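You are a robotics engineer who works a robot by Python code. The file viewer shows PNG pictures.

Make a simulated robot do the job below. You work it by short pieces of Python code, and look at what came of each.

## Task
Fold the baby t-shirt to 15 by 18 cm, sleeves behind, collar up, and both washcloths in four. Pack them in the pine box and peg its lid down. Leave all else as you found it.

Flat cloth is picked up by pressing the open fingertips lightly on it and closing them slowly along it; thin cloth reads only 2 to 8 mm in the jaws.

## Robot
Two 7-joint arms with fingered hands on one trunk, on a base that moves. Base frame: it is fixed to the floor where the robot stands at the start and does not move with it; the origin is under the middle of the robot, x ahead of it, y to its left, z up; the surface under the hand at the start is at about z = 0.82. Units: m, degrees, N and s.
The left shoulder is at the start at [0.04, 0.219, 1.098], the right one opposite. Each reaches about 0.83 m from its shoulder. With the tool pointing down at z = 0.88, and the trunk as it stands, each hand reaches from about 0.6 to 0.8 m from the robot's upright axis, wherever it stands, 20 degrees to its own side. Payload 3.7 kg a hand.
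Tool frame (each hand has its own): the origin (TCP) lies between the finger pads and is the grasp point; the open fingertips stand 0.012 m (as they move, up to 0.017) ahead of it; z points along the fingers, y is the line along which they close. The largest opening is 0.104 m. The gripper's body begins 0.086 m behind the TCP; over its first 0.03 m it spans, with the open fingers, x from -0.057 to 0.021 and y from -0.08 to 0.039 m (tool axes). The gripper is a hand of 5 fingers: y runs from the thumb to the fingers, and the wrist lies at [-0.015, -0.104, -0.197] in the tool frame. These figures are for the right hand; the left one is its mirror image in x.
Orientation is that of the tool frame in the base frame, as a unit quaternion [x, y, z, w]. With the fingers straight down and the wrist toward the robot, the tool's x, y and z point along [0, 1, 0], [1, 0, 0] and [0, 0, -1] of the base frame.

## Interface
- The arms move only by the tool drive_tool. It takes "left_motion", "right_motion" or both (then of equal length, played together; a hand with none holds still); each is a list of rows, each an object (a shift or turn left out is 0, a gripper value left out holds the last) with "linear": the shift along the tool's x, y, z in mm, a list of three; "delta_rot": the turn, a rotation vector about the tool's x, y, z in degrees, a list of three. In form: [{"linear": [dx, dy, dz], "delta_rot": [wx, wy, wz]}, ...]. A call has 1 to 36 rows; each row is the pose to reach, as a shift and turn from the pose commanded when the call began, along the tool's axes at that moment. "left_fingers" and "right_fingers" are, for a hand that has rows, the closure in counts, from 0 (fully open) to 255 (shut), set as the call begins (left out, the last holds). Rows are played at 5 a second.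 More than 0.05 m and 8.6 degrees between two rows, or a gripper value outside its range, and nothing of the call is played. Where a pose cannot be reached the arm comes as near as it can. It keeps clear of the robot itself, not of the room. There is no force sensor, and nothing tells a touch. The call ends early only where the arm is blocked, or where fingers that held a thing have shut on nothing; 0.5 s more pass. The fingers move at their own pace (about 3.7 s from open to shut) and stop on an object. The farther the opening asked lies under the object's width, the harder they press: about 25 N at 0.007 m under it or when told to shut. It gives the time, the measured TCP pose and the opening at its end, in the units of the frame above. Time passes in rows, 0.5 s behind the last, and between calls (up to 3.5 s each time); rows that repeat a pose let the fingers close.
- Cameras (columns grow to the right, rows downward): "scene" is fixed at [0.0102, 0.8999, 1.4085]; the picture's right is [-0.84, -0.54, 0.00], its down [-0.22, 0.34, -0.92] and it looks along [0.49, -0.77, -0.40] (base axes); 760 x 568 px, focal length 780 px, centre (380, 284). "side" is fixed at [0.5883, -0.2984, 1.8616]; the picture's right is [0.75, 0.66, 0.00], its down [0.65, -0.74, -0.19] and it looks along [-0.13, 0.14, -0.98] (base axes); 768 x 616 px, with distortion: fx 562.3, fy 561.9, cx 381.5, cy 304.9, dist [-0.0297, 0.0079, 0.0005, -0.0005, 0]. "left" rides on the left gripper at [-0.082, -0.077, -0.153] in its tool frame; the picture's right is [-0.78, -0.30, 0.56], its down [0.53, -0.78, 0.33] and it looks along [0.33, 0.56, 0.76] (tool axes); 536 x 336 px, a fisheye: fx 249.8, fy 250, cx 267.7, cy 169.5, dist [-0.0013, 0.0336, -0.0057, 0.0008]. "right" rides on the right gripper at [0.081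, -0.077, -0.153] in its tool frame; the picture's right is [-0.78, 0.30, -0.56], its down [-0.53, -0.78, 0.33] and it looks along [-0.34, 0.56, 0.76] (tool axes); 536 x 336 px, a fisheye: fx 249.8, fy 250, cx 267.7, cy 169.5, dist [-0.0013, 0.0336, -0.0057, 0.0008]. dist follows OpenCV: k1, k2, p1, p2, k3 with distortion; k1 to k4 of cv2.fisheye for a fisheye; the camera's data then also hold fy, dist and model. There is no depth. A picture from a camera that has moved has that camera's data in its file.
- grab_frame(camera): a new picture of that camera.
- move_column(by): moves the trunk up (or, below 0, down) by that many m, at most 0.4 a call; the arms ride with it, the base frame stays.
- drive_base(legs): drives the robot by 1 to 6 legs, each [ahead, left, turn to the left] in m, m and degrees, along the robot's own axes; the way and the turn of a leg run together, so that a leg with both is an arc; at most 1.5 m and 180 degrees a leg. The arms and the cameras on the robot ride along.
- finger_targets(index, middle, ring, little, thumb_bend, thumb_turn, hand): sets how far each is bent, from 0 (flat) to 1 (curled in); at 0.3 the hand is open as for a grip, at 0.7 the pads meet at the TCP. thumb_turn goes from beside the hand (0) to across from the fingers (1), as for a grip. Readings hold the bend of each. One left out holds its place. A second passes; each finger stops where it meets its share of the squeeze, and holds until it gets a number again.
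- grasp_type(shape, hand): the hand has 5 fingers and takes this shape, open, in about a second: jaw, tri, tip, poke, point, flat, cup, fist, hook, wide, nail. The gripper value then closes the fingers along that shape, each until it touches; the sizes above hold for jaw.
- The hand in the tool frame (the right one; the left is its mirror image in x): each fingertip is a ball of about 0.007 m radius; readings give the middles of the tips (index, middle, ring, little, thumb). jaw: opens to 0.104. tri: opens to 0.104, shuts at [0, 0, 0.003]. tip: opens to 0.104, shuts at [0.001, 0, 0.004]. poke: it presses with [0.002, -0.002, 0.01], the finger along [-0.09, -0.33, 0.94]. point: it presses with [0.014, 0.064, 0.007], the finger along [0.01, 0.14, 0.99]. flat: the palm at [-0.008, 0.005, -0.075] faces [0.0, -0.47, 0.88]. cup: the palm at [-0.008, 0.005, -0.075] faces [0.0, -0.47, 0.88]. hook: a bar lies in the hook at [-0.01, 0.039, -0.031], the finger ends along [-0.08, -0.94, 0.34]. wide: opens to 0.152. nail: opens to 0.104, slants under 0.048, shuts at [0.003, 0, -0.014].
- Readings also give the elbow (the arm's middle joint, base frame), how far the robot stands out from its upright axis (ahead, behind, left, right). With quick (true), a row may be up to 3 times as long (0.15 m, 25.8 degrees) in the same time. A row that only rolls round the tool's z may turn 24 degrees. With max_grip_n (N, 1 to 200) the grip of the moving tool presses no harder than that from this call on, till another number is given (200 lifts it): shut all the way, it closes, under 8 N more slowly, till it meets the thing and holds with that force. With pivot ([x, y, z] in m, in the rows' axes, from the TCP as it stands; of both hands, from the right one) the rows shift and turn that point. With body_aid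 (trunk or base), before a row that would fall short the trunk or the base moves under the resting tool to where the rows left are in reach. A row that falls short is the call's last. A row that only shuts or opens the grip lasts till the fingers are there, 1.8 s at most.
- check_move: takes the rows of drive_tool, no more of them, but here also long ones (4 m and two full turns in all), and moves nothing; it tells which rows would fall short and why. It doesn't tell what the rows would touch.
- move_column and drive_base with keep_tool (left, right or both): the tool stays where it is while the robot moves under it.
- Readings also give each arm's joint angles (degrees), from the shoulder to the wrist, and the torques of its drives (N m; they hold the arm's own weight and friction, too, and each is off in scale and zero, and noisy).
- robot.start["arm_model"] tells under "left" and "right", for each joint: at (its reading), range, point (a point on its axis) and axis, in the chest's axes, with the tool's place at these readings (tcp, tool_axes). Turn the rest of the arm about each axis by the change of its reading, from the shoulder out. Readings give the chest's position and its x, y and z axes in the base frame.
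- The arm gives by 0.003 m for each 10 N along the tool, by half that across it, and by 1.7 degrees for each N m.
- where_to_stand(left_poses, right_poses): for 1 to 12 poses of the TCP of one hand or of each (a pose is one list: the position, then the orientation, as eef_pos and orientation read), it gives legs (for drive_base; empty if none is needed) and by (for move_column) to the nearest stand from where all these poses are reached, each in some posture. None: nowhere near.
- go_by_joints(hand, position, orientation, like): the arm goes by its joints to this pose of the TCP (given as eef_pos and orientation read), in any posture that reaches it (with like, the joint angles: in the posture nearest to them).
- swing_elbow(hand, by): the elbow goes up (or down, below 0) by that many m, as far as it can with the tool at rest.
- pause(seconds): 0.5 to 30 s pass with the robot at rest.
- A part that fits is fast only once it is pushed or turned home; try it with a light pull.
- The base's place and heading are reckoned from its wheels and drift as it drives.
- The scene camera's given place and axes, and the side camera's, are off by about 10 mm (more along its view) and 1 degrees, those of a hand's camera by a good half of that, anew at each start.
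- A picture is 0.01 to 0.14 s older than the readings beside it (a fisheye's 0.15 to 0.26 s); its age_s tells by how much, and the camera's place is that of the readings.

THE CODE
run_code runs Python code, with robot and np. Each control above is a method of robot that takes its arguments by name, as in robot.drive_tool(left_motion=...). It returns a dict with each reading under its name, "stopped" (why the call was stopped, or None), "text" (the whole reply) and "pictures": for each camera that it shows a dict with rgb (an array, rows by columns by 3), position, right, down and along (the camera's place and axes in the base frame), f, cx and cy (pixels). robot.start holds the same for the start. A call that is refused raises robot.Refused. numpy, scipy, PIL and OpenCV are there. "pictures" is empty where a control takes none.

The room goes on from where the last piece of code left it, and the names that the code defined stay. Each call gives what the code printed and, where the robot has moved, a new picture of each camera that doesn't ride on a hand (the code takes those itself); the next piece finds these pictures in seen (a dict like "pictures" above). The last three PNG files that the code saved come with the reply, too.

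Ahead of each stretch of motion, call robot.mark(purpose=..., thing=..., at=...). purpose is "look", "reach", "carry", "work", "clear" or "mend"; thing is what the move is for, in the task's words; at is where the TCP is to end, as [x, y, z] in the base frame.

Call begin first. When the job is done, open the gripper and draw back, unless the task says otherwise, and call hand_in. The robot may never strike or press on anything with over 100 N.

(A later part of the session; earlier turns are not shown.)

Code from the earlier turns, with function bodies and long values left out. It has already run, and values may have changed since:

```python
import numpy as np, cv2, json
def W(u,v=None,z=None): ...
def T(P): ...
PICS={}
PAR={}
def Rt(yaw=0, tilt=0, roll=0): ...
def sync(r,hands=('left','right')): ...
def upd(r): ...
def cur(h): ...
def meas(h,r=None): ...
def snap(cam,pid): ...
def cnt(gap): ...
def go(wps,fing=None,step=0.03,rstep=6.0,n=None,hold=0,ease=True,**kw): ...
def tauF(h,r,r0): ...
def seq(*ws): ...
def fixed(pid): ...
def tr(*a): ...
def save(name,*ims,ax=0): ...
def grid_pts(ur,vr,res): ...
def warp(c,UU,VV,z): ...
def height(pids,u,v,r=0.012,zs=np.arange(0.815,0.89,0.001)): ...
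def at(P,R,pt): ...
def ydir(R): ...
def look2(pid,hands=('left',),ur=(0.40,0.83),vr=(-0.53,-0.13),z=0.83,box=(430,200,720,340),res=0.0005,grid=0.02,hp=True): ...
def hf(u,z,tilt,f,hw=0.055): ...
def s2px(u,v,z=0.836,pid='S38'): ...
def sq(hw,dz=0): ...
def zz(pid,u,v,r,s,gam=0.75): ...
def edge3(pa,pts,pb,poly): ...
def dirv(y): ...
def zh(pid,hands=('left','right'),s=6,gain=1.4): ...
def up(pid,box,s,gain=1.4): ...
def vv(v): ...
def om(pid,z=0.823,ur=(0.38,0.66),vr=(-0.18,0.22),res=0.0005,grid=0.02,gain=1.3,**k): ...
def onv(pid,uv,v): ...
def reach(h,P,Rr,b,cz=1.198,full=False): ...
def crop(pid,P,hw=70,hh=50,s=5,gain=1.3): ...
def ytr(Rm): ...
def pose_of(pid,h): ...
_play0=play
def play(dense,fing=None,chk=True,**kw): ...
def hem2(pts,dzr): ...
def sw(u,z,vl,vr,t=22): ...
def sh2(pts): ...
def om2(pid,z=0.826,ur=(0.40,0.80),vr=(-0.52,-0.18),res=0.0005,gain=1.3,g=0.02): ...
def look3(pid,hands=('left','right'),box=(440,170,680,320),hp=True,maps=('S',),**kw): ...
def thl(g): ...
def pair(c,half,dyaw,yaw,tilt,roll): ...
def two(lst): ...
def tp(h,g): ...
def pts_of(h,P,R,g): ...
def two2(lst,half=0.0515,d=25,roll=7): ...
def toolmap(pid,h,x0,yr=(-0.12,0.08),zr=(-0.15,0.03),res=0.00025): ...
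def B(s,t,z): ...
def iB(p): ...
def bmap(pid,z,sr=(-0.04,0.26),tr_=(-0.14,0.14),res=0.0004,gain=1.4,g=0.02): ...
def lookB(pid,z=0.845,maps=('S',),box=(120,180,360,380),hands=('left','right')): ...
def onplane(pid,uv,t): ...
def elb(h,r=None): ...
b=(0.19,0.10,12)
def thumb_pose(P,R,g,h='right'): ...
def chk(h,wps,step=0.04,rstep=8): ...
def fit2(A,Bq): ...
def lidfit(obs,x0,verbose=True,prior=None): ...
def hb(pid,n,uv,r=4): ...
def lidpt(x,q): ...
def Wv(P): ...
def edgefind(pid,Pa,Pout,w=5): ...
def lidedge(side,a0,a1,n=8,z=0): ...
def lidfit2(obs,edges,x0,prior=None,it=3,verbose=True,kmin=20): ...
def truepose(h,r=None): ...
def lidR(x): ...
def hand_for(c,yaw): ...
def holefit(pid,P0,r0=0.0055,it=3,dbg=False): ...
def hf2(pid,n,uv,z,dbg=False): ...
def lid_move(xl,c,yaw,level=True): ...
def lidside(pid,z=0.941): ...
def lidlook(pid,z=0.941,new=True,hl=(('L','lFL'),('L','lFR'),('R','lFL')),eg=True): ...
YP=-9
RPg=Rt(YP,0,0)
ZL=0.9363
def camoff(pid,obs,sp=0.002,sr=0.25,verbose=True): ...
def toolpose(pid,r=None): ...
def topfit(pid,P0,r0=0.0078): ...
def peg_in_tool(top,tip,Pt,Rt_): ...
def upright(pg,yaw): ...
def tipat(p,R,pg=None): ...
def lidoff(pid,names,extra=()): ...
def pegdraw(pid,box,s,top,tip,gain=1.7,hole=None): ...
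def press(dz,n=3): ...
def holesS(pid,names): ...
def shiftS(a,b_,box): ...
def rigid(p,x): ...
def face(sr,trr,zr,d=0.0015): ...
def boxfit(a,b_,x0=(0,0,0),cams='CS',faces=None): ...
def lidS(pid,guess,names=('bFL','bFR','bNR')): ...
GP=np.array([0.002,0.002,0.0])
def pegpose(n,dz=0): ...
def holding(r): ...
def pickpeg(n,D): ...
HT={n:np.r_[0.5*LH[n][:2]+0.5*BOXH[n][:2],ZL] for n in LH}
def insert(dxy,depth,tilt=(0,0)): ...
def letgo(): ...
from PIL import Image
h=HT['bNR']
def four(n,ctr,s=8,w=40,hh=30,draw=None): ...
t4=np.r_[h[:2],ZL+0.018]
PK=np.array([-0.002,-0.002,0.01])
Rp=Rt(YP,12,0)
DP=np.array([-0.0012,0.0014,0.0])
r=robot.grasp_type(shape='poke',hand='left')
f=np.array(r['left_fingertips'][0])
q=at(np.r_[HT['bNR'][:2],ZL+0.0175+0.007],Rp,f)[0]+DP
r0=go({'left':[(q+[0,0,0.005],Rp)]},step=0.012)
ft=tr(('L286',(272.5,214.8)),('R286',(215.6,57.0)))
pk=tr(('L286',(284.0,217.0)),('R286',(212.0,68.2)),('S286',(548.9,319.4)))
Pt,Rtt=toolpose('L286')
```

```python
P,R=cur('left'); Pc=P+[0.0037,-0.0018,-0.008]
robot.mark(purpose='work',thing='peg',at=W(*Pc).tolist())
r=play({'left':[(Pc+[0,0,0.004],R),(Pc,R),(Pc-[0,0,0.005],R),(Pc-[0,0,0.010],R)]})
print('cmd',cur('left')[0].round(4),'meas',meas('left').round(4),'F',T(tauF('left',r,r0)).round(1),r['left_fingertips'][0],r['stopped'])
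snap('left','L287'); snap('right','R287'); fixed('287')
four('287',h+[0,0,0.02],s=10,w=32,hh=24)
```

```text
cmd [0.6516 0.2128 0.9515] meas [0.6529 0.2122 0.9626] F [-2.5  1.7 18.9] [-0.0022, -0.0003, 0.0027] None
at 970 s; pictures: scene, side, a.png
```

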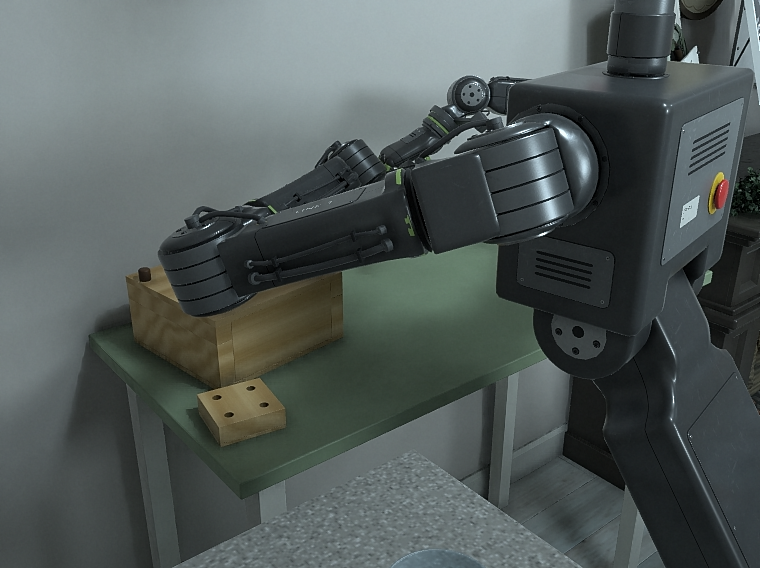

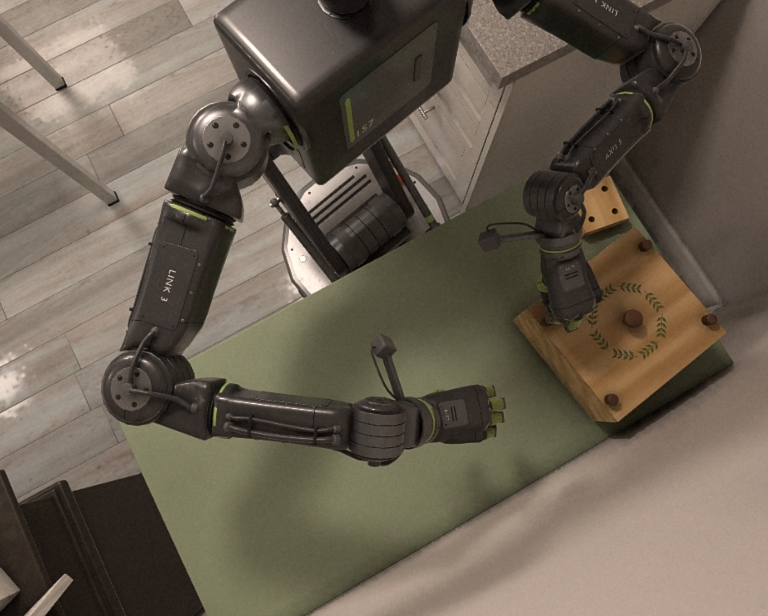

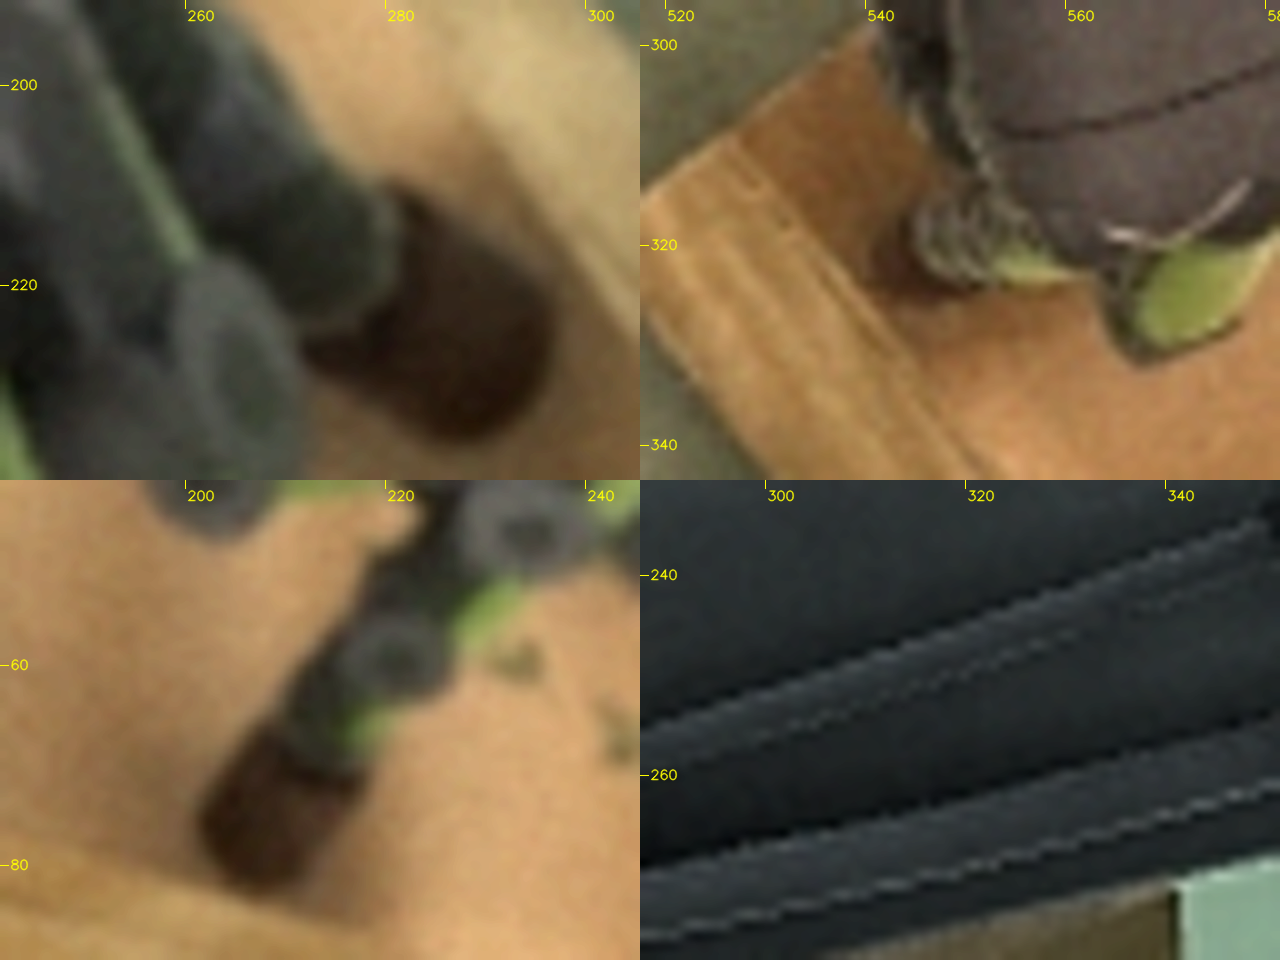

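```python
P,R=cur('left')
r=_play0({'left':[(P-[0,0,dz],R) for dz in (0.005,0.010,0.014)]},None)
print('cmd',cur('left')[0].round(4),'meas',meas('left').round(4),'F',T(tauF('left',r,r0)).round(1),r['left_fingertips'][0],r['stopped'])
snap('left','L288'); snap('right','R288'); fixed('288')
four('288',h+[0,0,0.02],s=10,w=32,hh=24)
```

```text
STOPPED stopped in row 3 (left hand): the arm was blocked; the commanded pose is now the measured one
t: 971.2
left_eef_pos: [0.687, -0.0111, 0.9627]
left_orientation: [0.849, 0.514, 0.061, 0.108]
left_finger_gap: 0.0
left_shape: poke
left_bend: [0.71, 0.93, 0.95, 0.96, 1.0, 1.0]
left_fingertips: [[-0.0022, -0.0003, 0.0027], [0.0087, -0.003, -0.0474], [0.0246, -0.0071, -0.0558], [0.0369, -0.0076, -0.0616], [-0.0068, -0.0032, -0.0418]]
left_joint angles: [67.3, 31.4, -79.2, 118.8, 26.2, -74.3, 66.5]
left_joint torques: [10.79, -0.95, 5.76, 1.97, -0.54, 0.2, 0.17]
left_elbow: [0.541, 0.365, 1.0951]
right_eef_pos: [0.6682, -0.2086, 0.9824]
right_orientation: [0.329, 0.942, 0.065, 0.02]
right_fing
cmd [0.6585 0.212  0.9614] meas [0.6585 0.212  0.9614] F [1.6 0.7 2.7] [-0.0022, -0.0003, 0.0027] stopped in row 3 (left hand): the arm was blocked; the commanded pose is now the measured one
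at 971 s; pictures: scene, side, a.png
```

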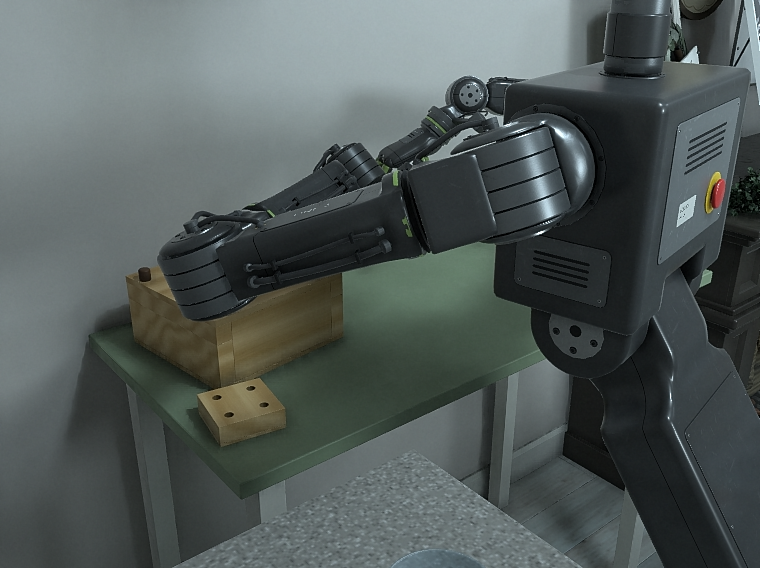

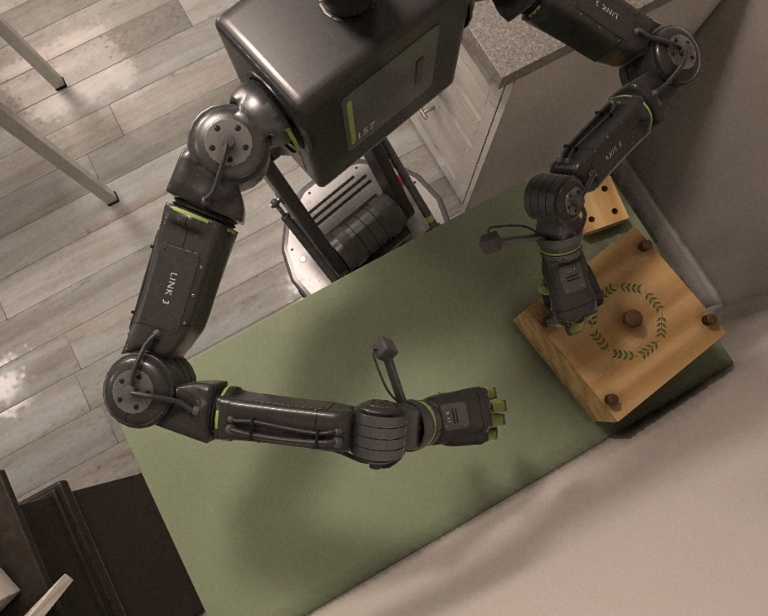

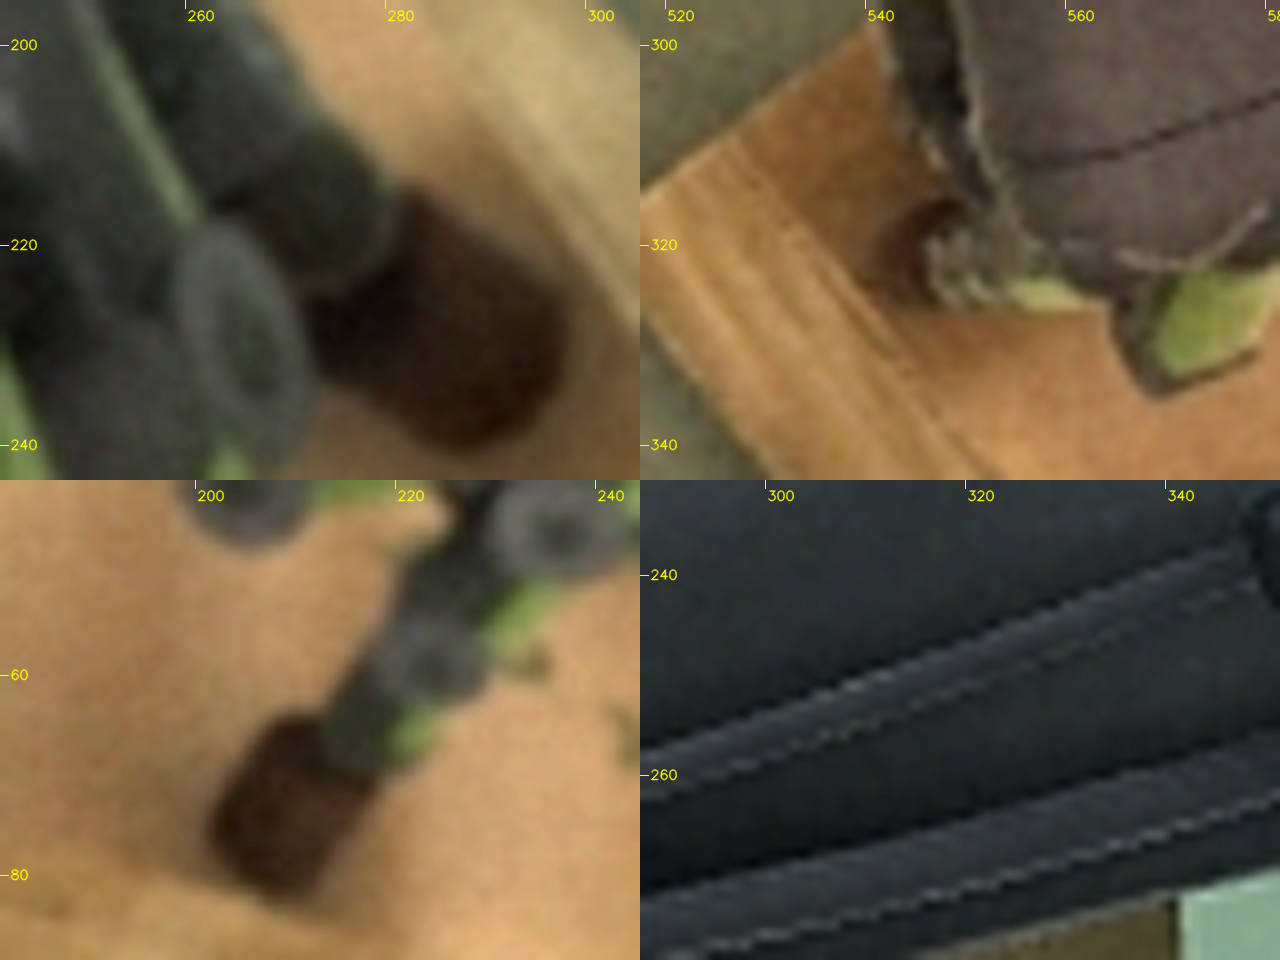

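```python
sync(r,['left'])
Pq=at(np.r_[HT['bNR'][:2],ZL+0.0175-0.005],RPg,GP)[0]+np.array([-0.0015,0.001,0.0]); print(Pq)
robot.mark(purpose='reach',thing='peg',at=W(*Pq).tolist())
P,R=cur('left')
r=go({'left':[(P+[0,0,0.012],R),(Pq+[0,0,0.032],RPg)]},step=0.015)
r=robot.grasp_type(shape='jaw',hand='left'); upd(r)
snap('left','L289'); snap('right','R289'); fixed('289')
print(r['left_fingertips'],meas('left'),cur('left')[0])
four('289',h+[0,0,0.012],s=16,w=20,hh=15)
a=np.array(Image.open('a.png'))
four('285',h+[0,0,0.012],s=16,w=20,hh=15); Image.open('a.png').save('b.png'); Image.fromarray(a).save('a.png')
```

```text
[0.6519 0.2093 0.9488]
[[-0.0051, 0.0548, 0.0036], [0.0113, 0.0549, 0.0039], [0.0279, 0.0514, 0.002], [0.044, 0.0476, -0.0137], [0.0002, -0.0554, 0.0022]] [0.6497 0.2093 0.98  ] [0.6519 0.2093 0.9808]
at 974 s; pictures: scene, side, b.png, a.png
```

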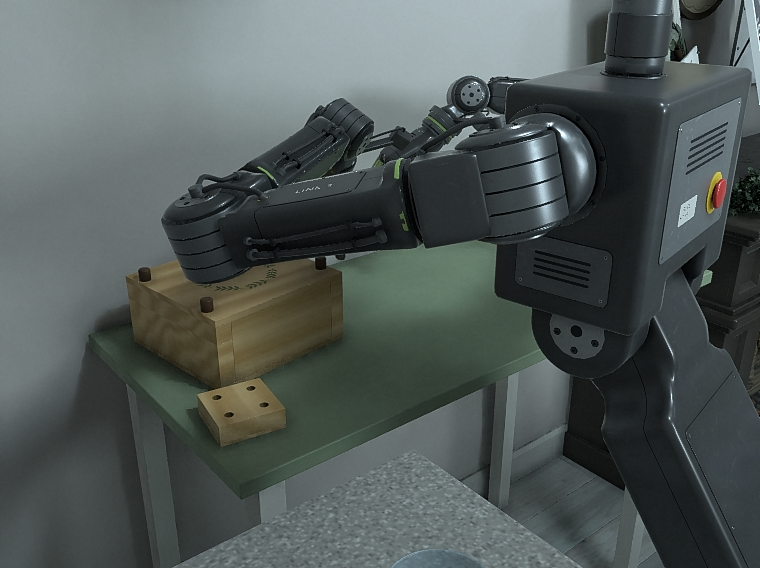

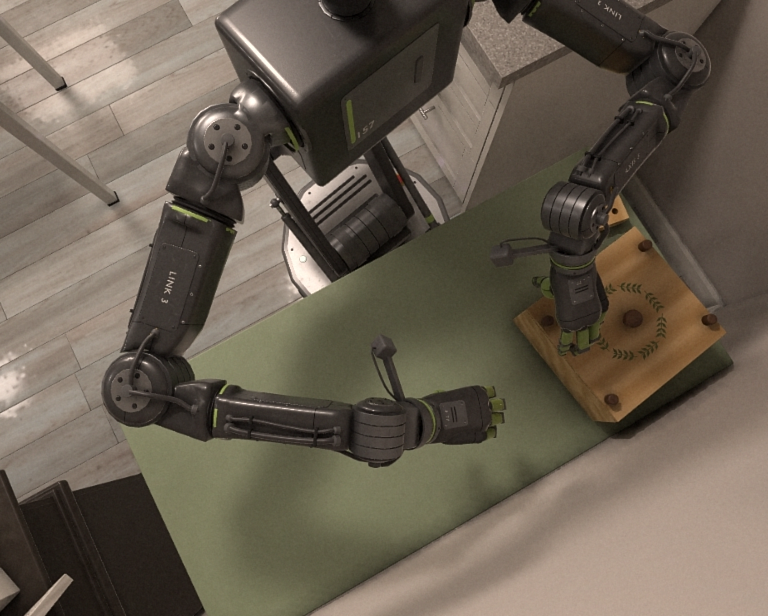

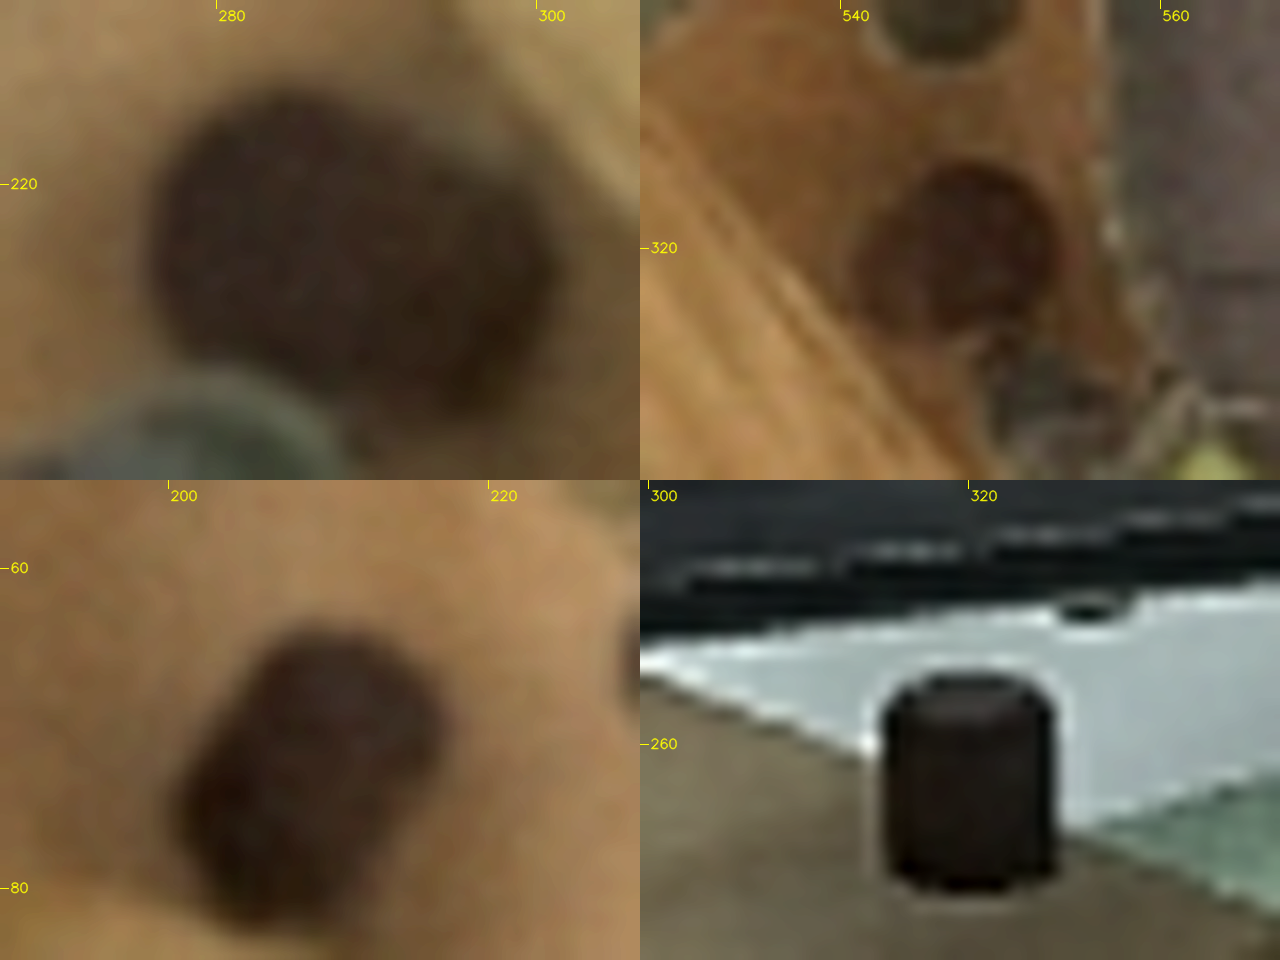

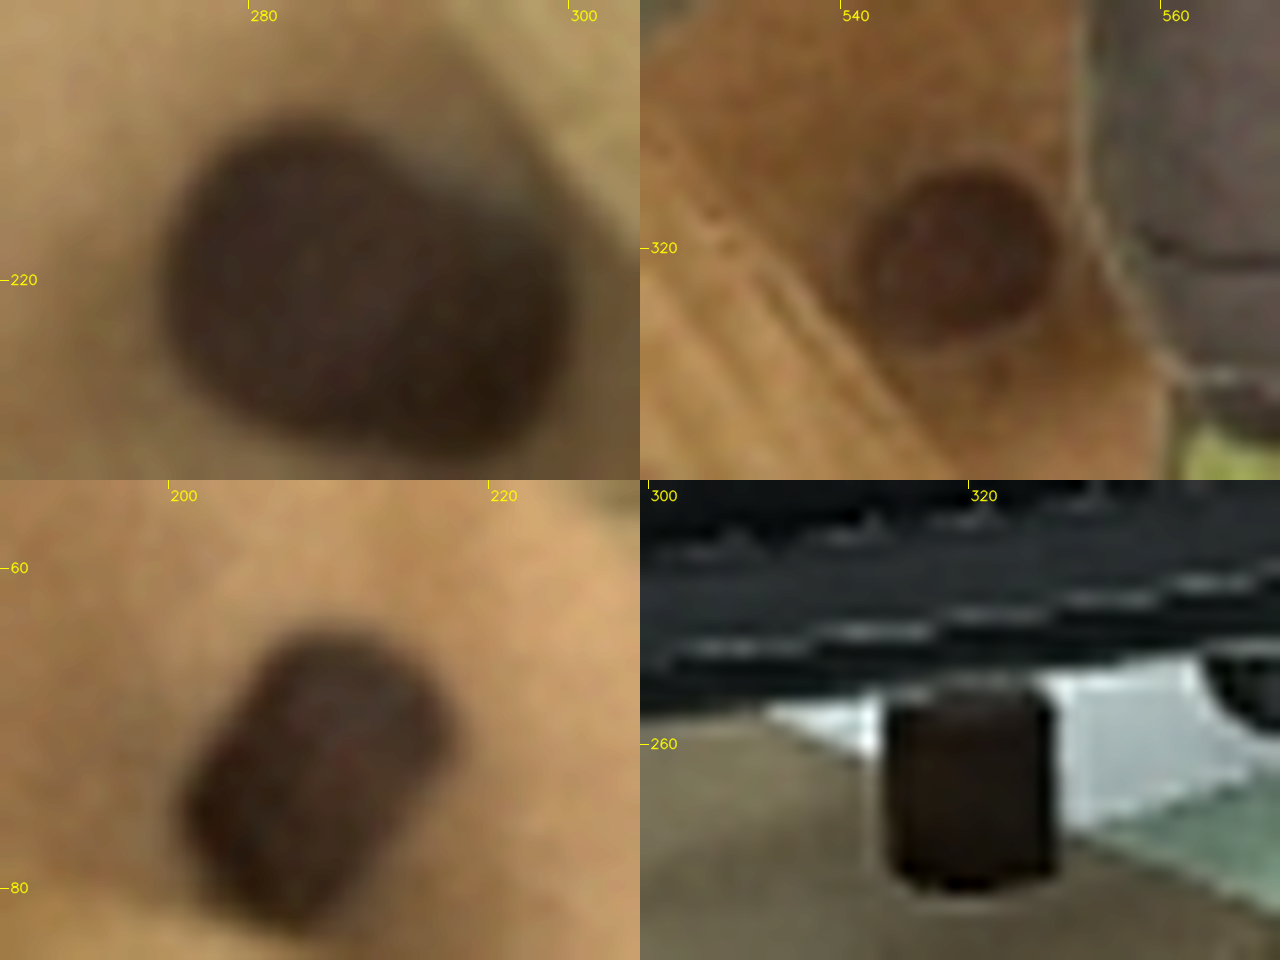

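```python
sync(r,['left']); P,R=cur('left')
pk=tr(('R289',(212.3,68.4)),('S289',(549.0,319.7))) if PAR.__setitem__(('off','R289'),PAR[('off','R282')]) is None else None
pk=np.array([0.6557,0.2100,0.9530])
camoff('L289',[(pk,(283.0,219.5),0.4)],sr=0.1); Pt,Rtt=toolpose('L289'); print(Pt,P,Pt-P,Rtt.T@W(*(pk-Pt)))
Pq=at(pk-[0,0,0.0025],RPg,np.array([0.002,0.002,0]))[0]-(Pt-P); print(Pq)
```

```text
[0.6555 0.21   0.9523] [[-0.2, -0.1], [0.0, 0.2]]
L289 off mm [ 1.6 -0.4  0.7] deg [-0.01 -0.01 -0.01] res [[-0.0, -0.1]]
[0.6514 0.209  0.9807] [0.6497 0.2093 0.98  ] [ 0.0017 -0.0004  0.0007] [0.0017 0.0041 0.0277]
[0.6518 0.2087 0.9498]
at 974 s; pictures: none, as the robot has not moved
```

```python
Pq=np.array([0.6518,0.2087,0.9495])
r=go({'left':[(Pq+[0,0,0.004],RPg)]},fing={'left':cnt(0.028)},n=12,max_grip_n=100); print(r['left_finger_gap'],r['left_fingertips'])
r=go({'left':[(Pq,RPg)]},fing={'left':255},n=6,max_grip_n=6); print(r['left_finger_gap'],r['left_fingertips'],holding(r),meas('left'))
r0=r; snap('right','R290'); snap('left','L290')
if holding(r):
    robot.mark(purpose='work',thing='peg',at=W(*(Pq+[0,0,0.005])).tolist())
    r=go({'left':[(Pq+[0,0,0.005],RPg)]},n=3); print(meas('left'),T(tauF('left',r,r0)).round(1),r['left_fingertips'],holding(r))
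snap('right','R291'); snap('left','L291'); fixed('291')
Image.fromarray(np.vstack([np.hstack([up('R290',(185,50,235,90),12,2.2),up('R291',(185,50,235,90),12,2.2)]),np.hstack([up('L290',(245,195,295,235),12,2.4),up('L291',(245,195,295,235),12,2.4)])])).save('a.png')
```

```text
0.0267 [[-0.0057, 0.0207, 0.0044], [0.0107, 0.0206, 0.004], [0.0277, 0.0219, 0.0002], [0.0438, 0.0242, -0.0121], [0.0006, -0.0223, 0.002]]
0.0083 [[-0.0052, 0.0087, 0.0047], [0.0115, 0.0129, 0.0035], [0.0278, 0.0046, 0.0007], [0.0432, 0.0064, -0.0114], [-0.001, -0.0118, 0.0029]] True [0.6523 0.208  0.9522]
[0.6518 0.2086 0.9544] [ 0.9 -0.2 -7. ] [[-0.0061, 0.0094, 0.0041], [0.0115, 0.0129, 0.0035], [0.0278, 0.0046, 0.0007], [0.0432, 0.0064, -0.0114], [-0.001, -0.0118, 0.0029]] True
at 983 s; pictures: scene, side, a.png
```

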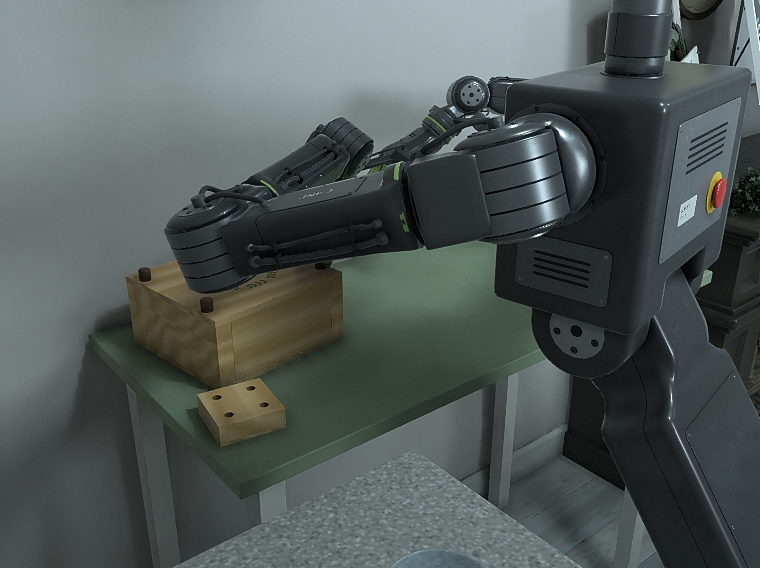

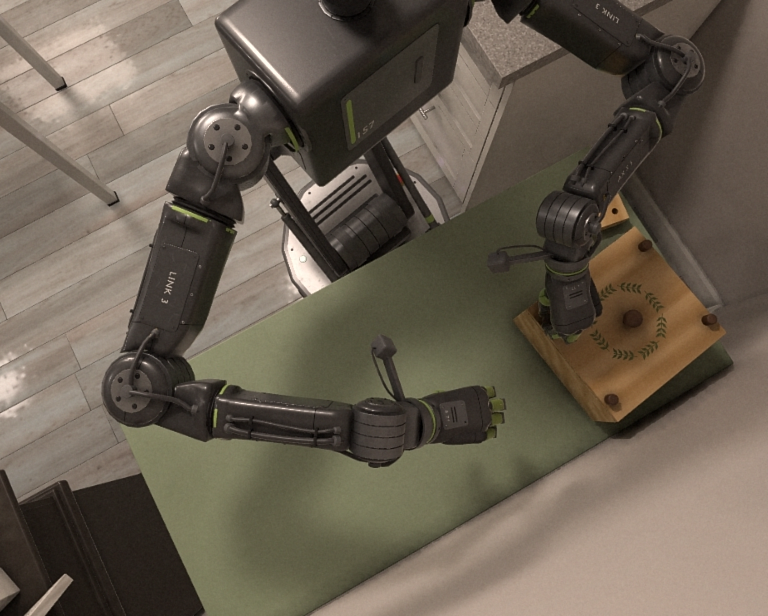

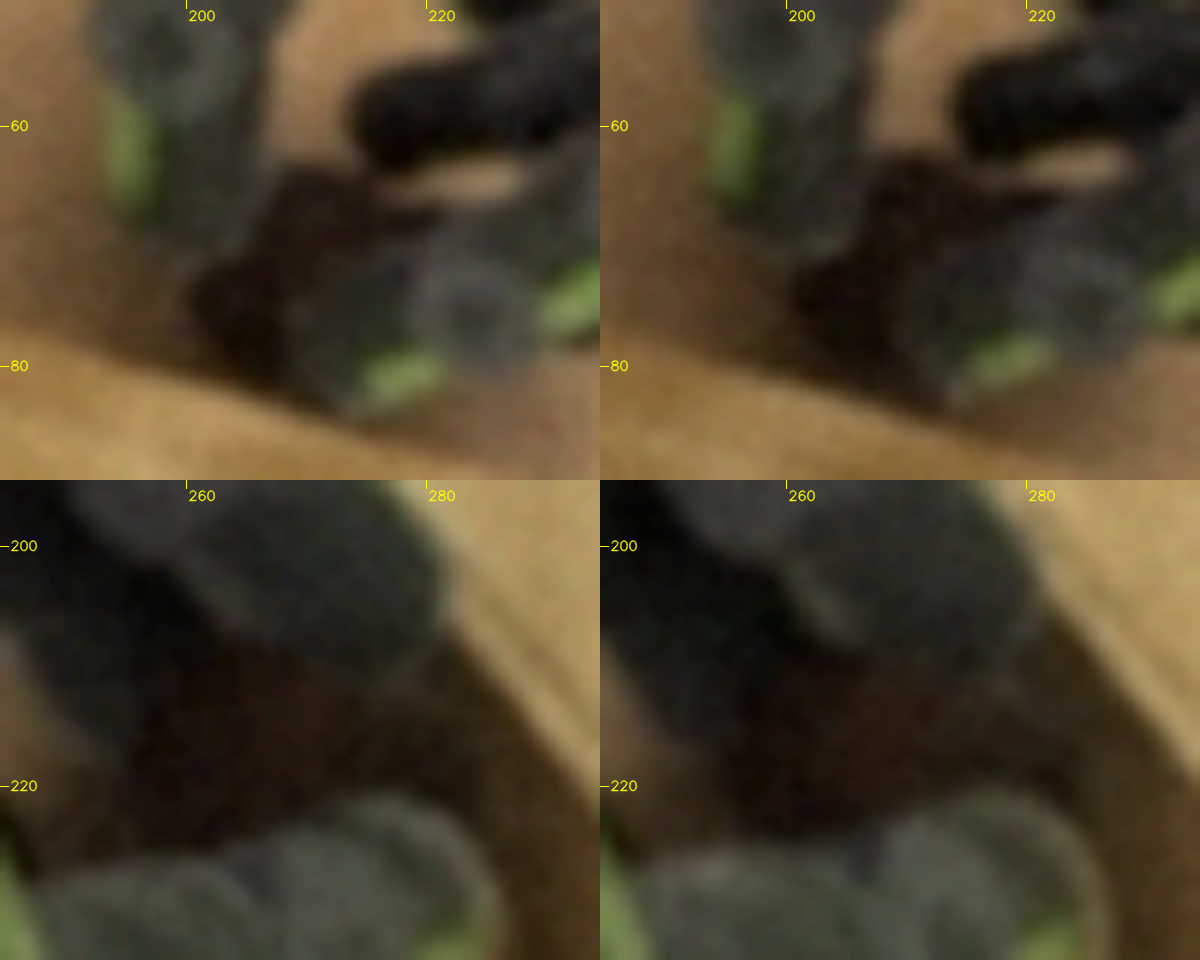

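```python
P,R=cur('left')
robot.mark(purpose='work',thing='peg',at=W(*(P-[0,0,0.002])).tolist())
r=go({'left':[(P-[0,0,0.002],R)]},n=2)
P,R=cur('left')
PE=np.array([0.55,0.24,1.04])
print(reach('left',PE,Rt(YP,8,0),b,full=True))
robot.mark(purpose='clear',thing='peg',at=W(*PE).tolist())
r=play({'left':[(P,R)]*4},fing={'left':cnt(0.03)},max_grip_n=100); print('gap',r['left_finger_gap']); assert r['left_finger_gap']>0.018
r=go({'left':[(P+[0,0,0.035],R),(PE,Rt(YP,8,0))]},fing={'left':cnt(0.07)},step=0.03)
print(r['stopped'],meas('left'),r['left_finger_gap'])
snap('right','R292'); snap('left','L292'); fixed('292')
Image.fromarray(up('C292',(110,220,360,400),5,1.7)).save('a.png')
Image.fromarray(np.hstack([up('L292',(0,0,536,336),1,1.4),up('R292',(0,0,536,336),1,1.4)])).save('b.png')
```

```text
(array([ 94.,  42., -89., 140.,  51., -82.,  81.]), 0.0078, array([0.388, 0.567, 1.218]))
gap 0.0288
None [0.5494 0.24   1.0406] 0.0711
at 988 s; pictures: scene, side, a.png, b.png
```

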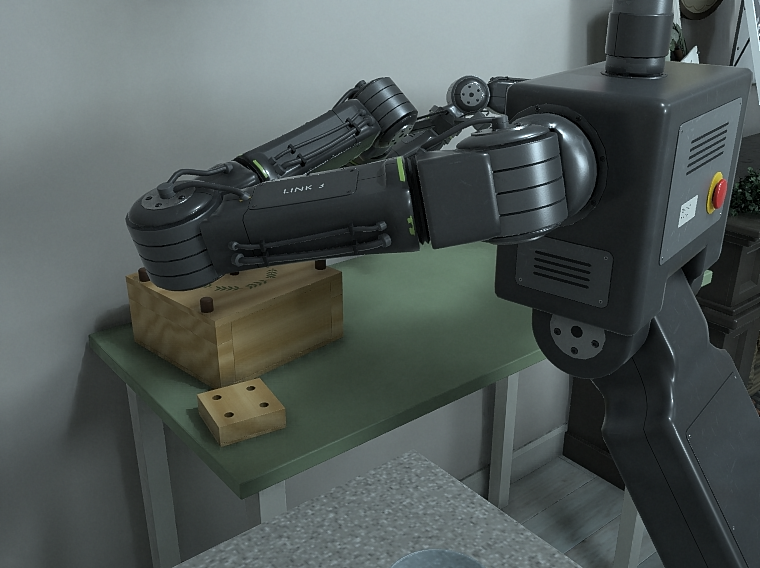

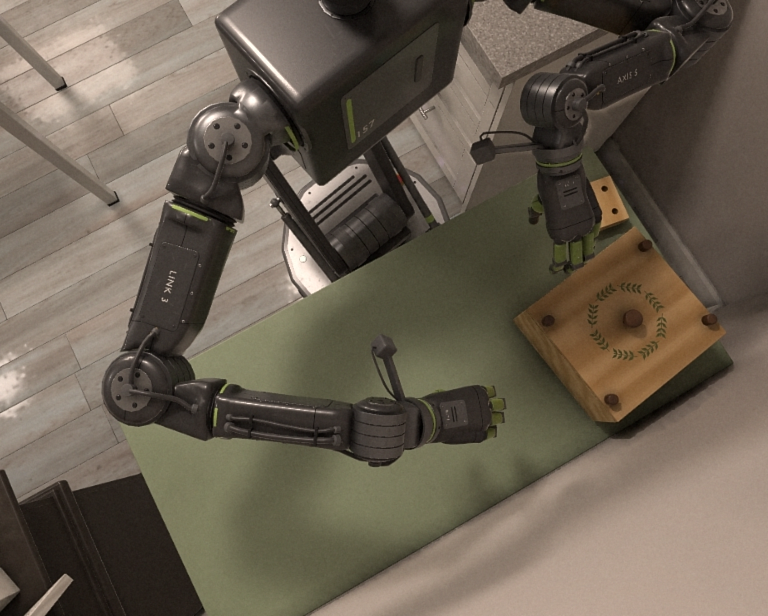

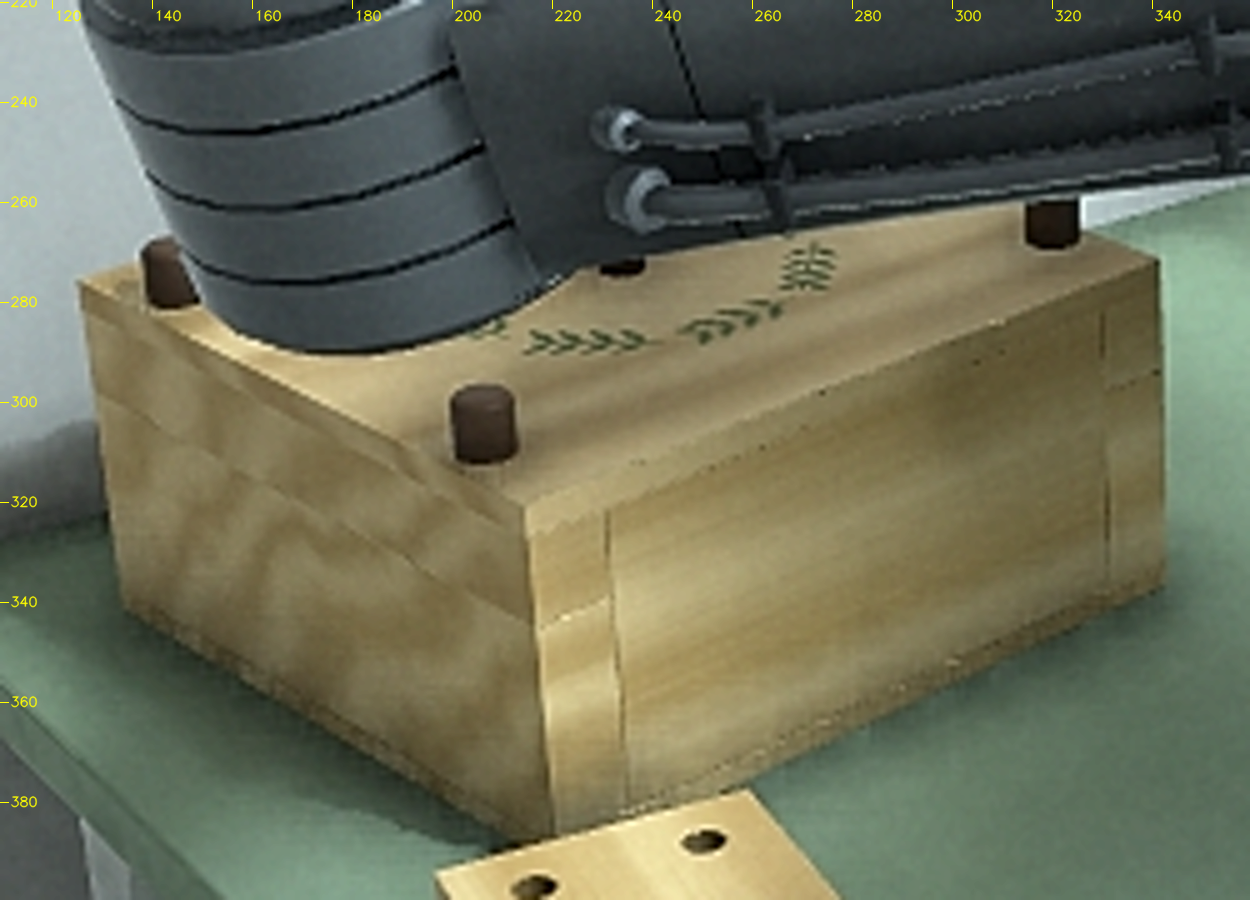

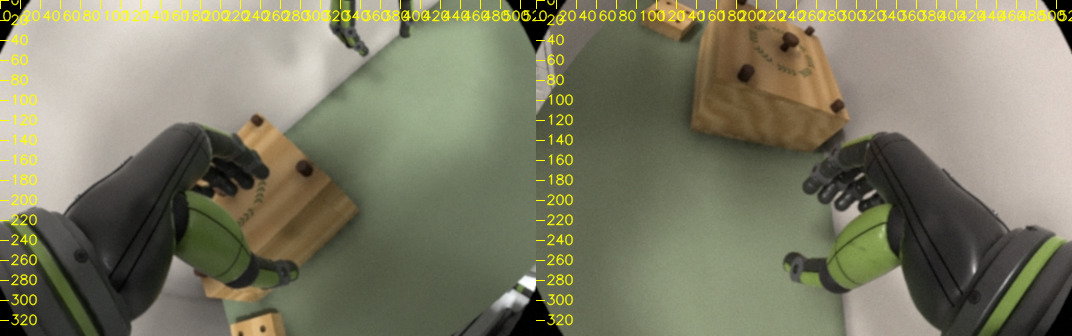

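```python
row1=np.hstack([up('C285',(305,250,335,275),12,1.7),up('C292',(305,250,335,275),12,1.7),up('C292',(191,292,221,317),12,1.7),up('C292',(130,262,160,287),12,1.7)])
row2=np.hstack([up('R285',(193,58,223,83),12,2.0),up('R292',(193,58,223,83),12,2.0),up('R280',(285,92,315,117),12,2.0),up('R292',(285,92,315,117),12,2.0)])
Image.fromarray(np.vstack([row1,row2])).save('a.png')
s0=robot.start['pictures']
A=np.hstack([s0['scene']['rgb'],PICS['C292']['c']['rgb']]); B=np.hstack([s0['side']['rgb'],PICS['S292']['c']['rgb']])
Image.fromarray(np.clip(np.vstack([A,B[:,:A.shape[1]]])*1.4,0,255).astype(np.uint8)).save('b.png')
Image.fromarray(up('R292',(140,0,330,160),6,1.7)).save('c.png')
```

```text
at 988 s; pictures: a.png, b.png, c.png
```

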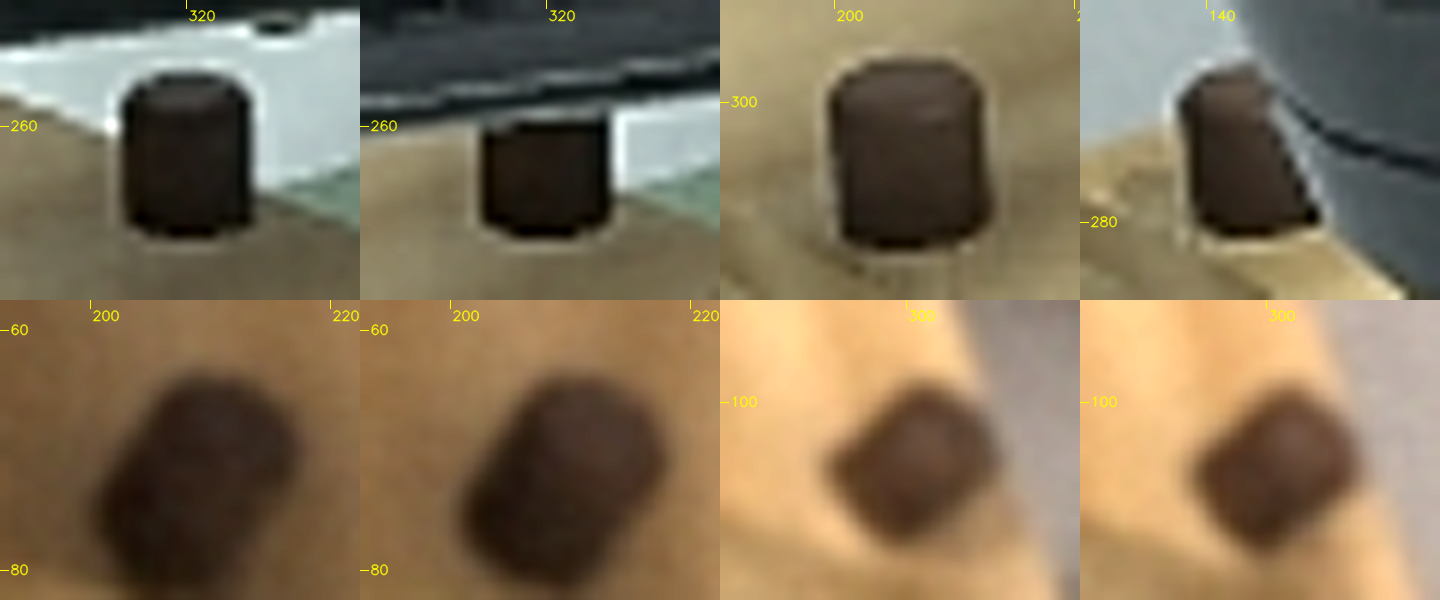

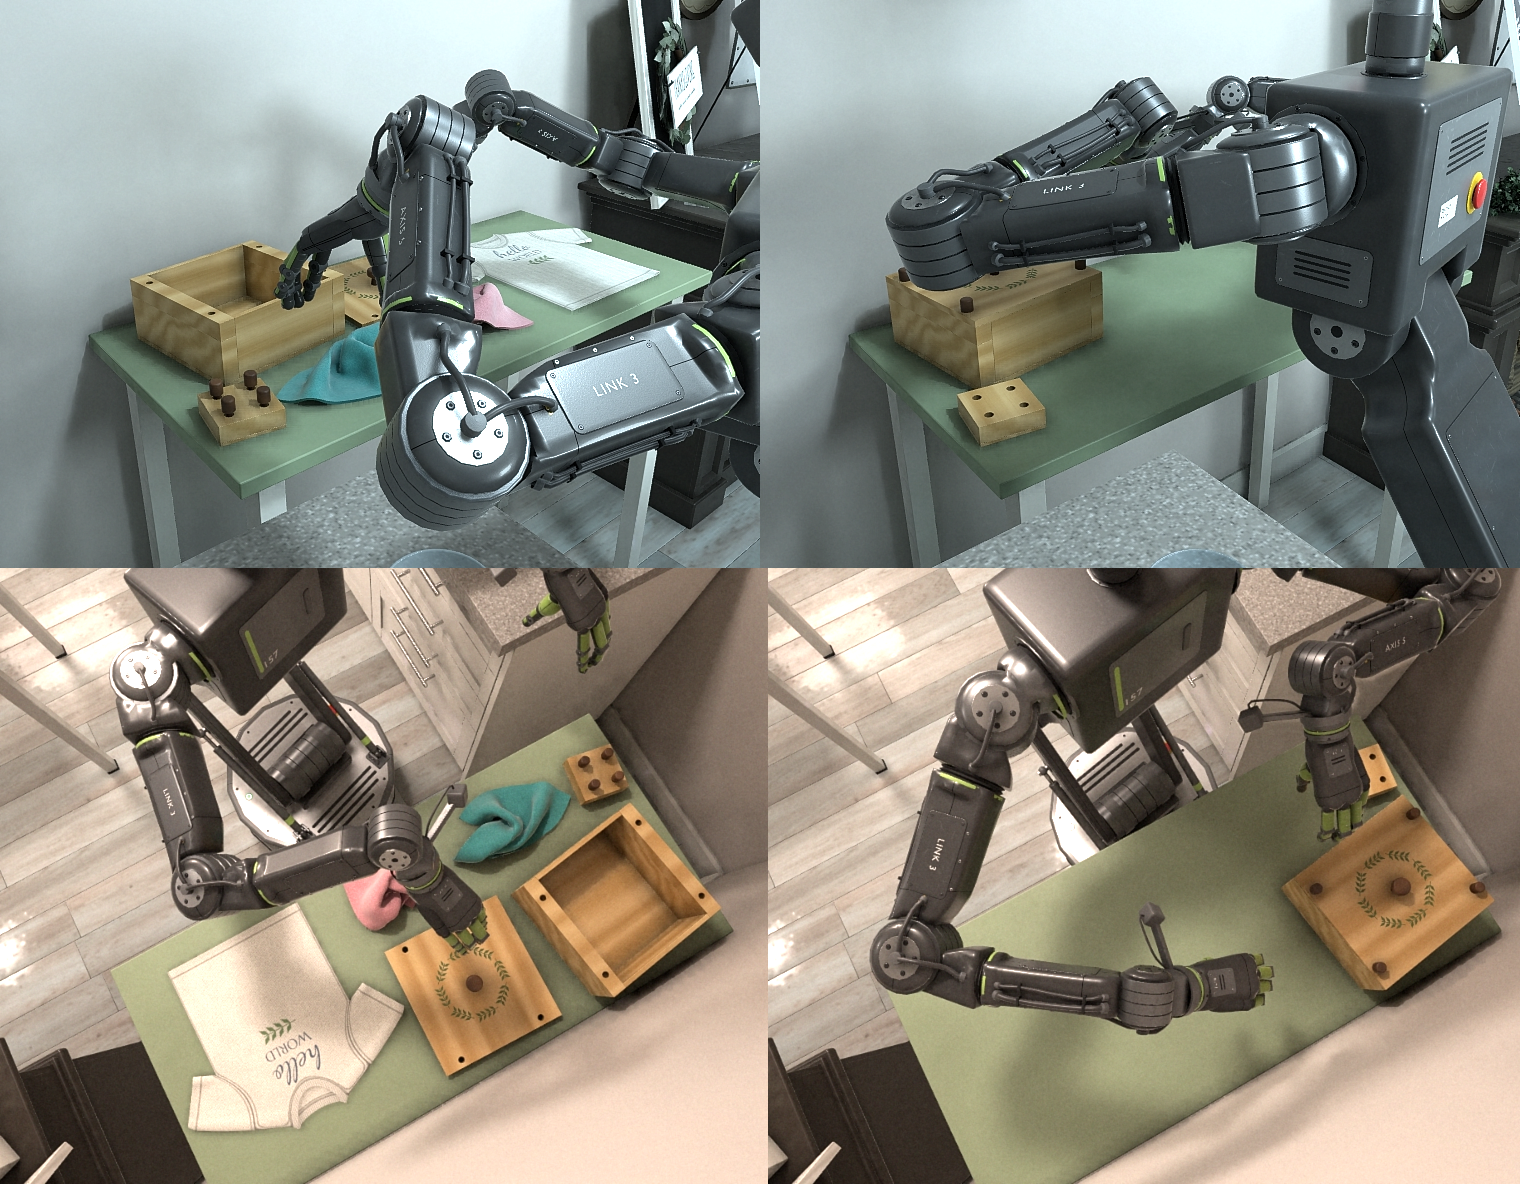

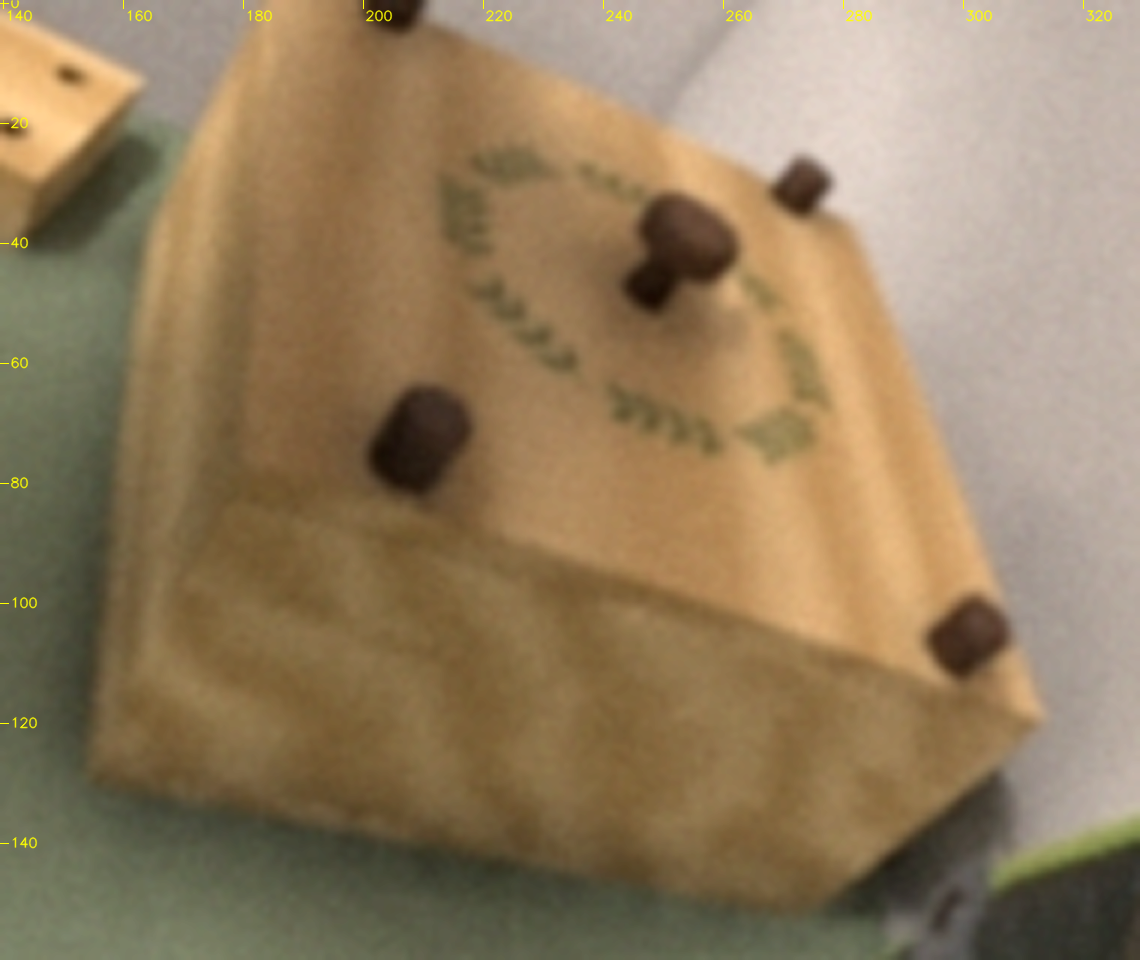

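Request:
hand_in()

```text
Handed in.
```

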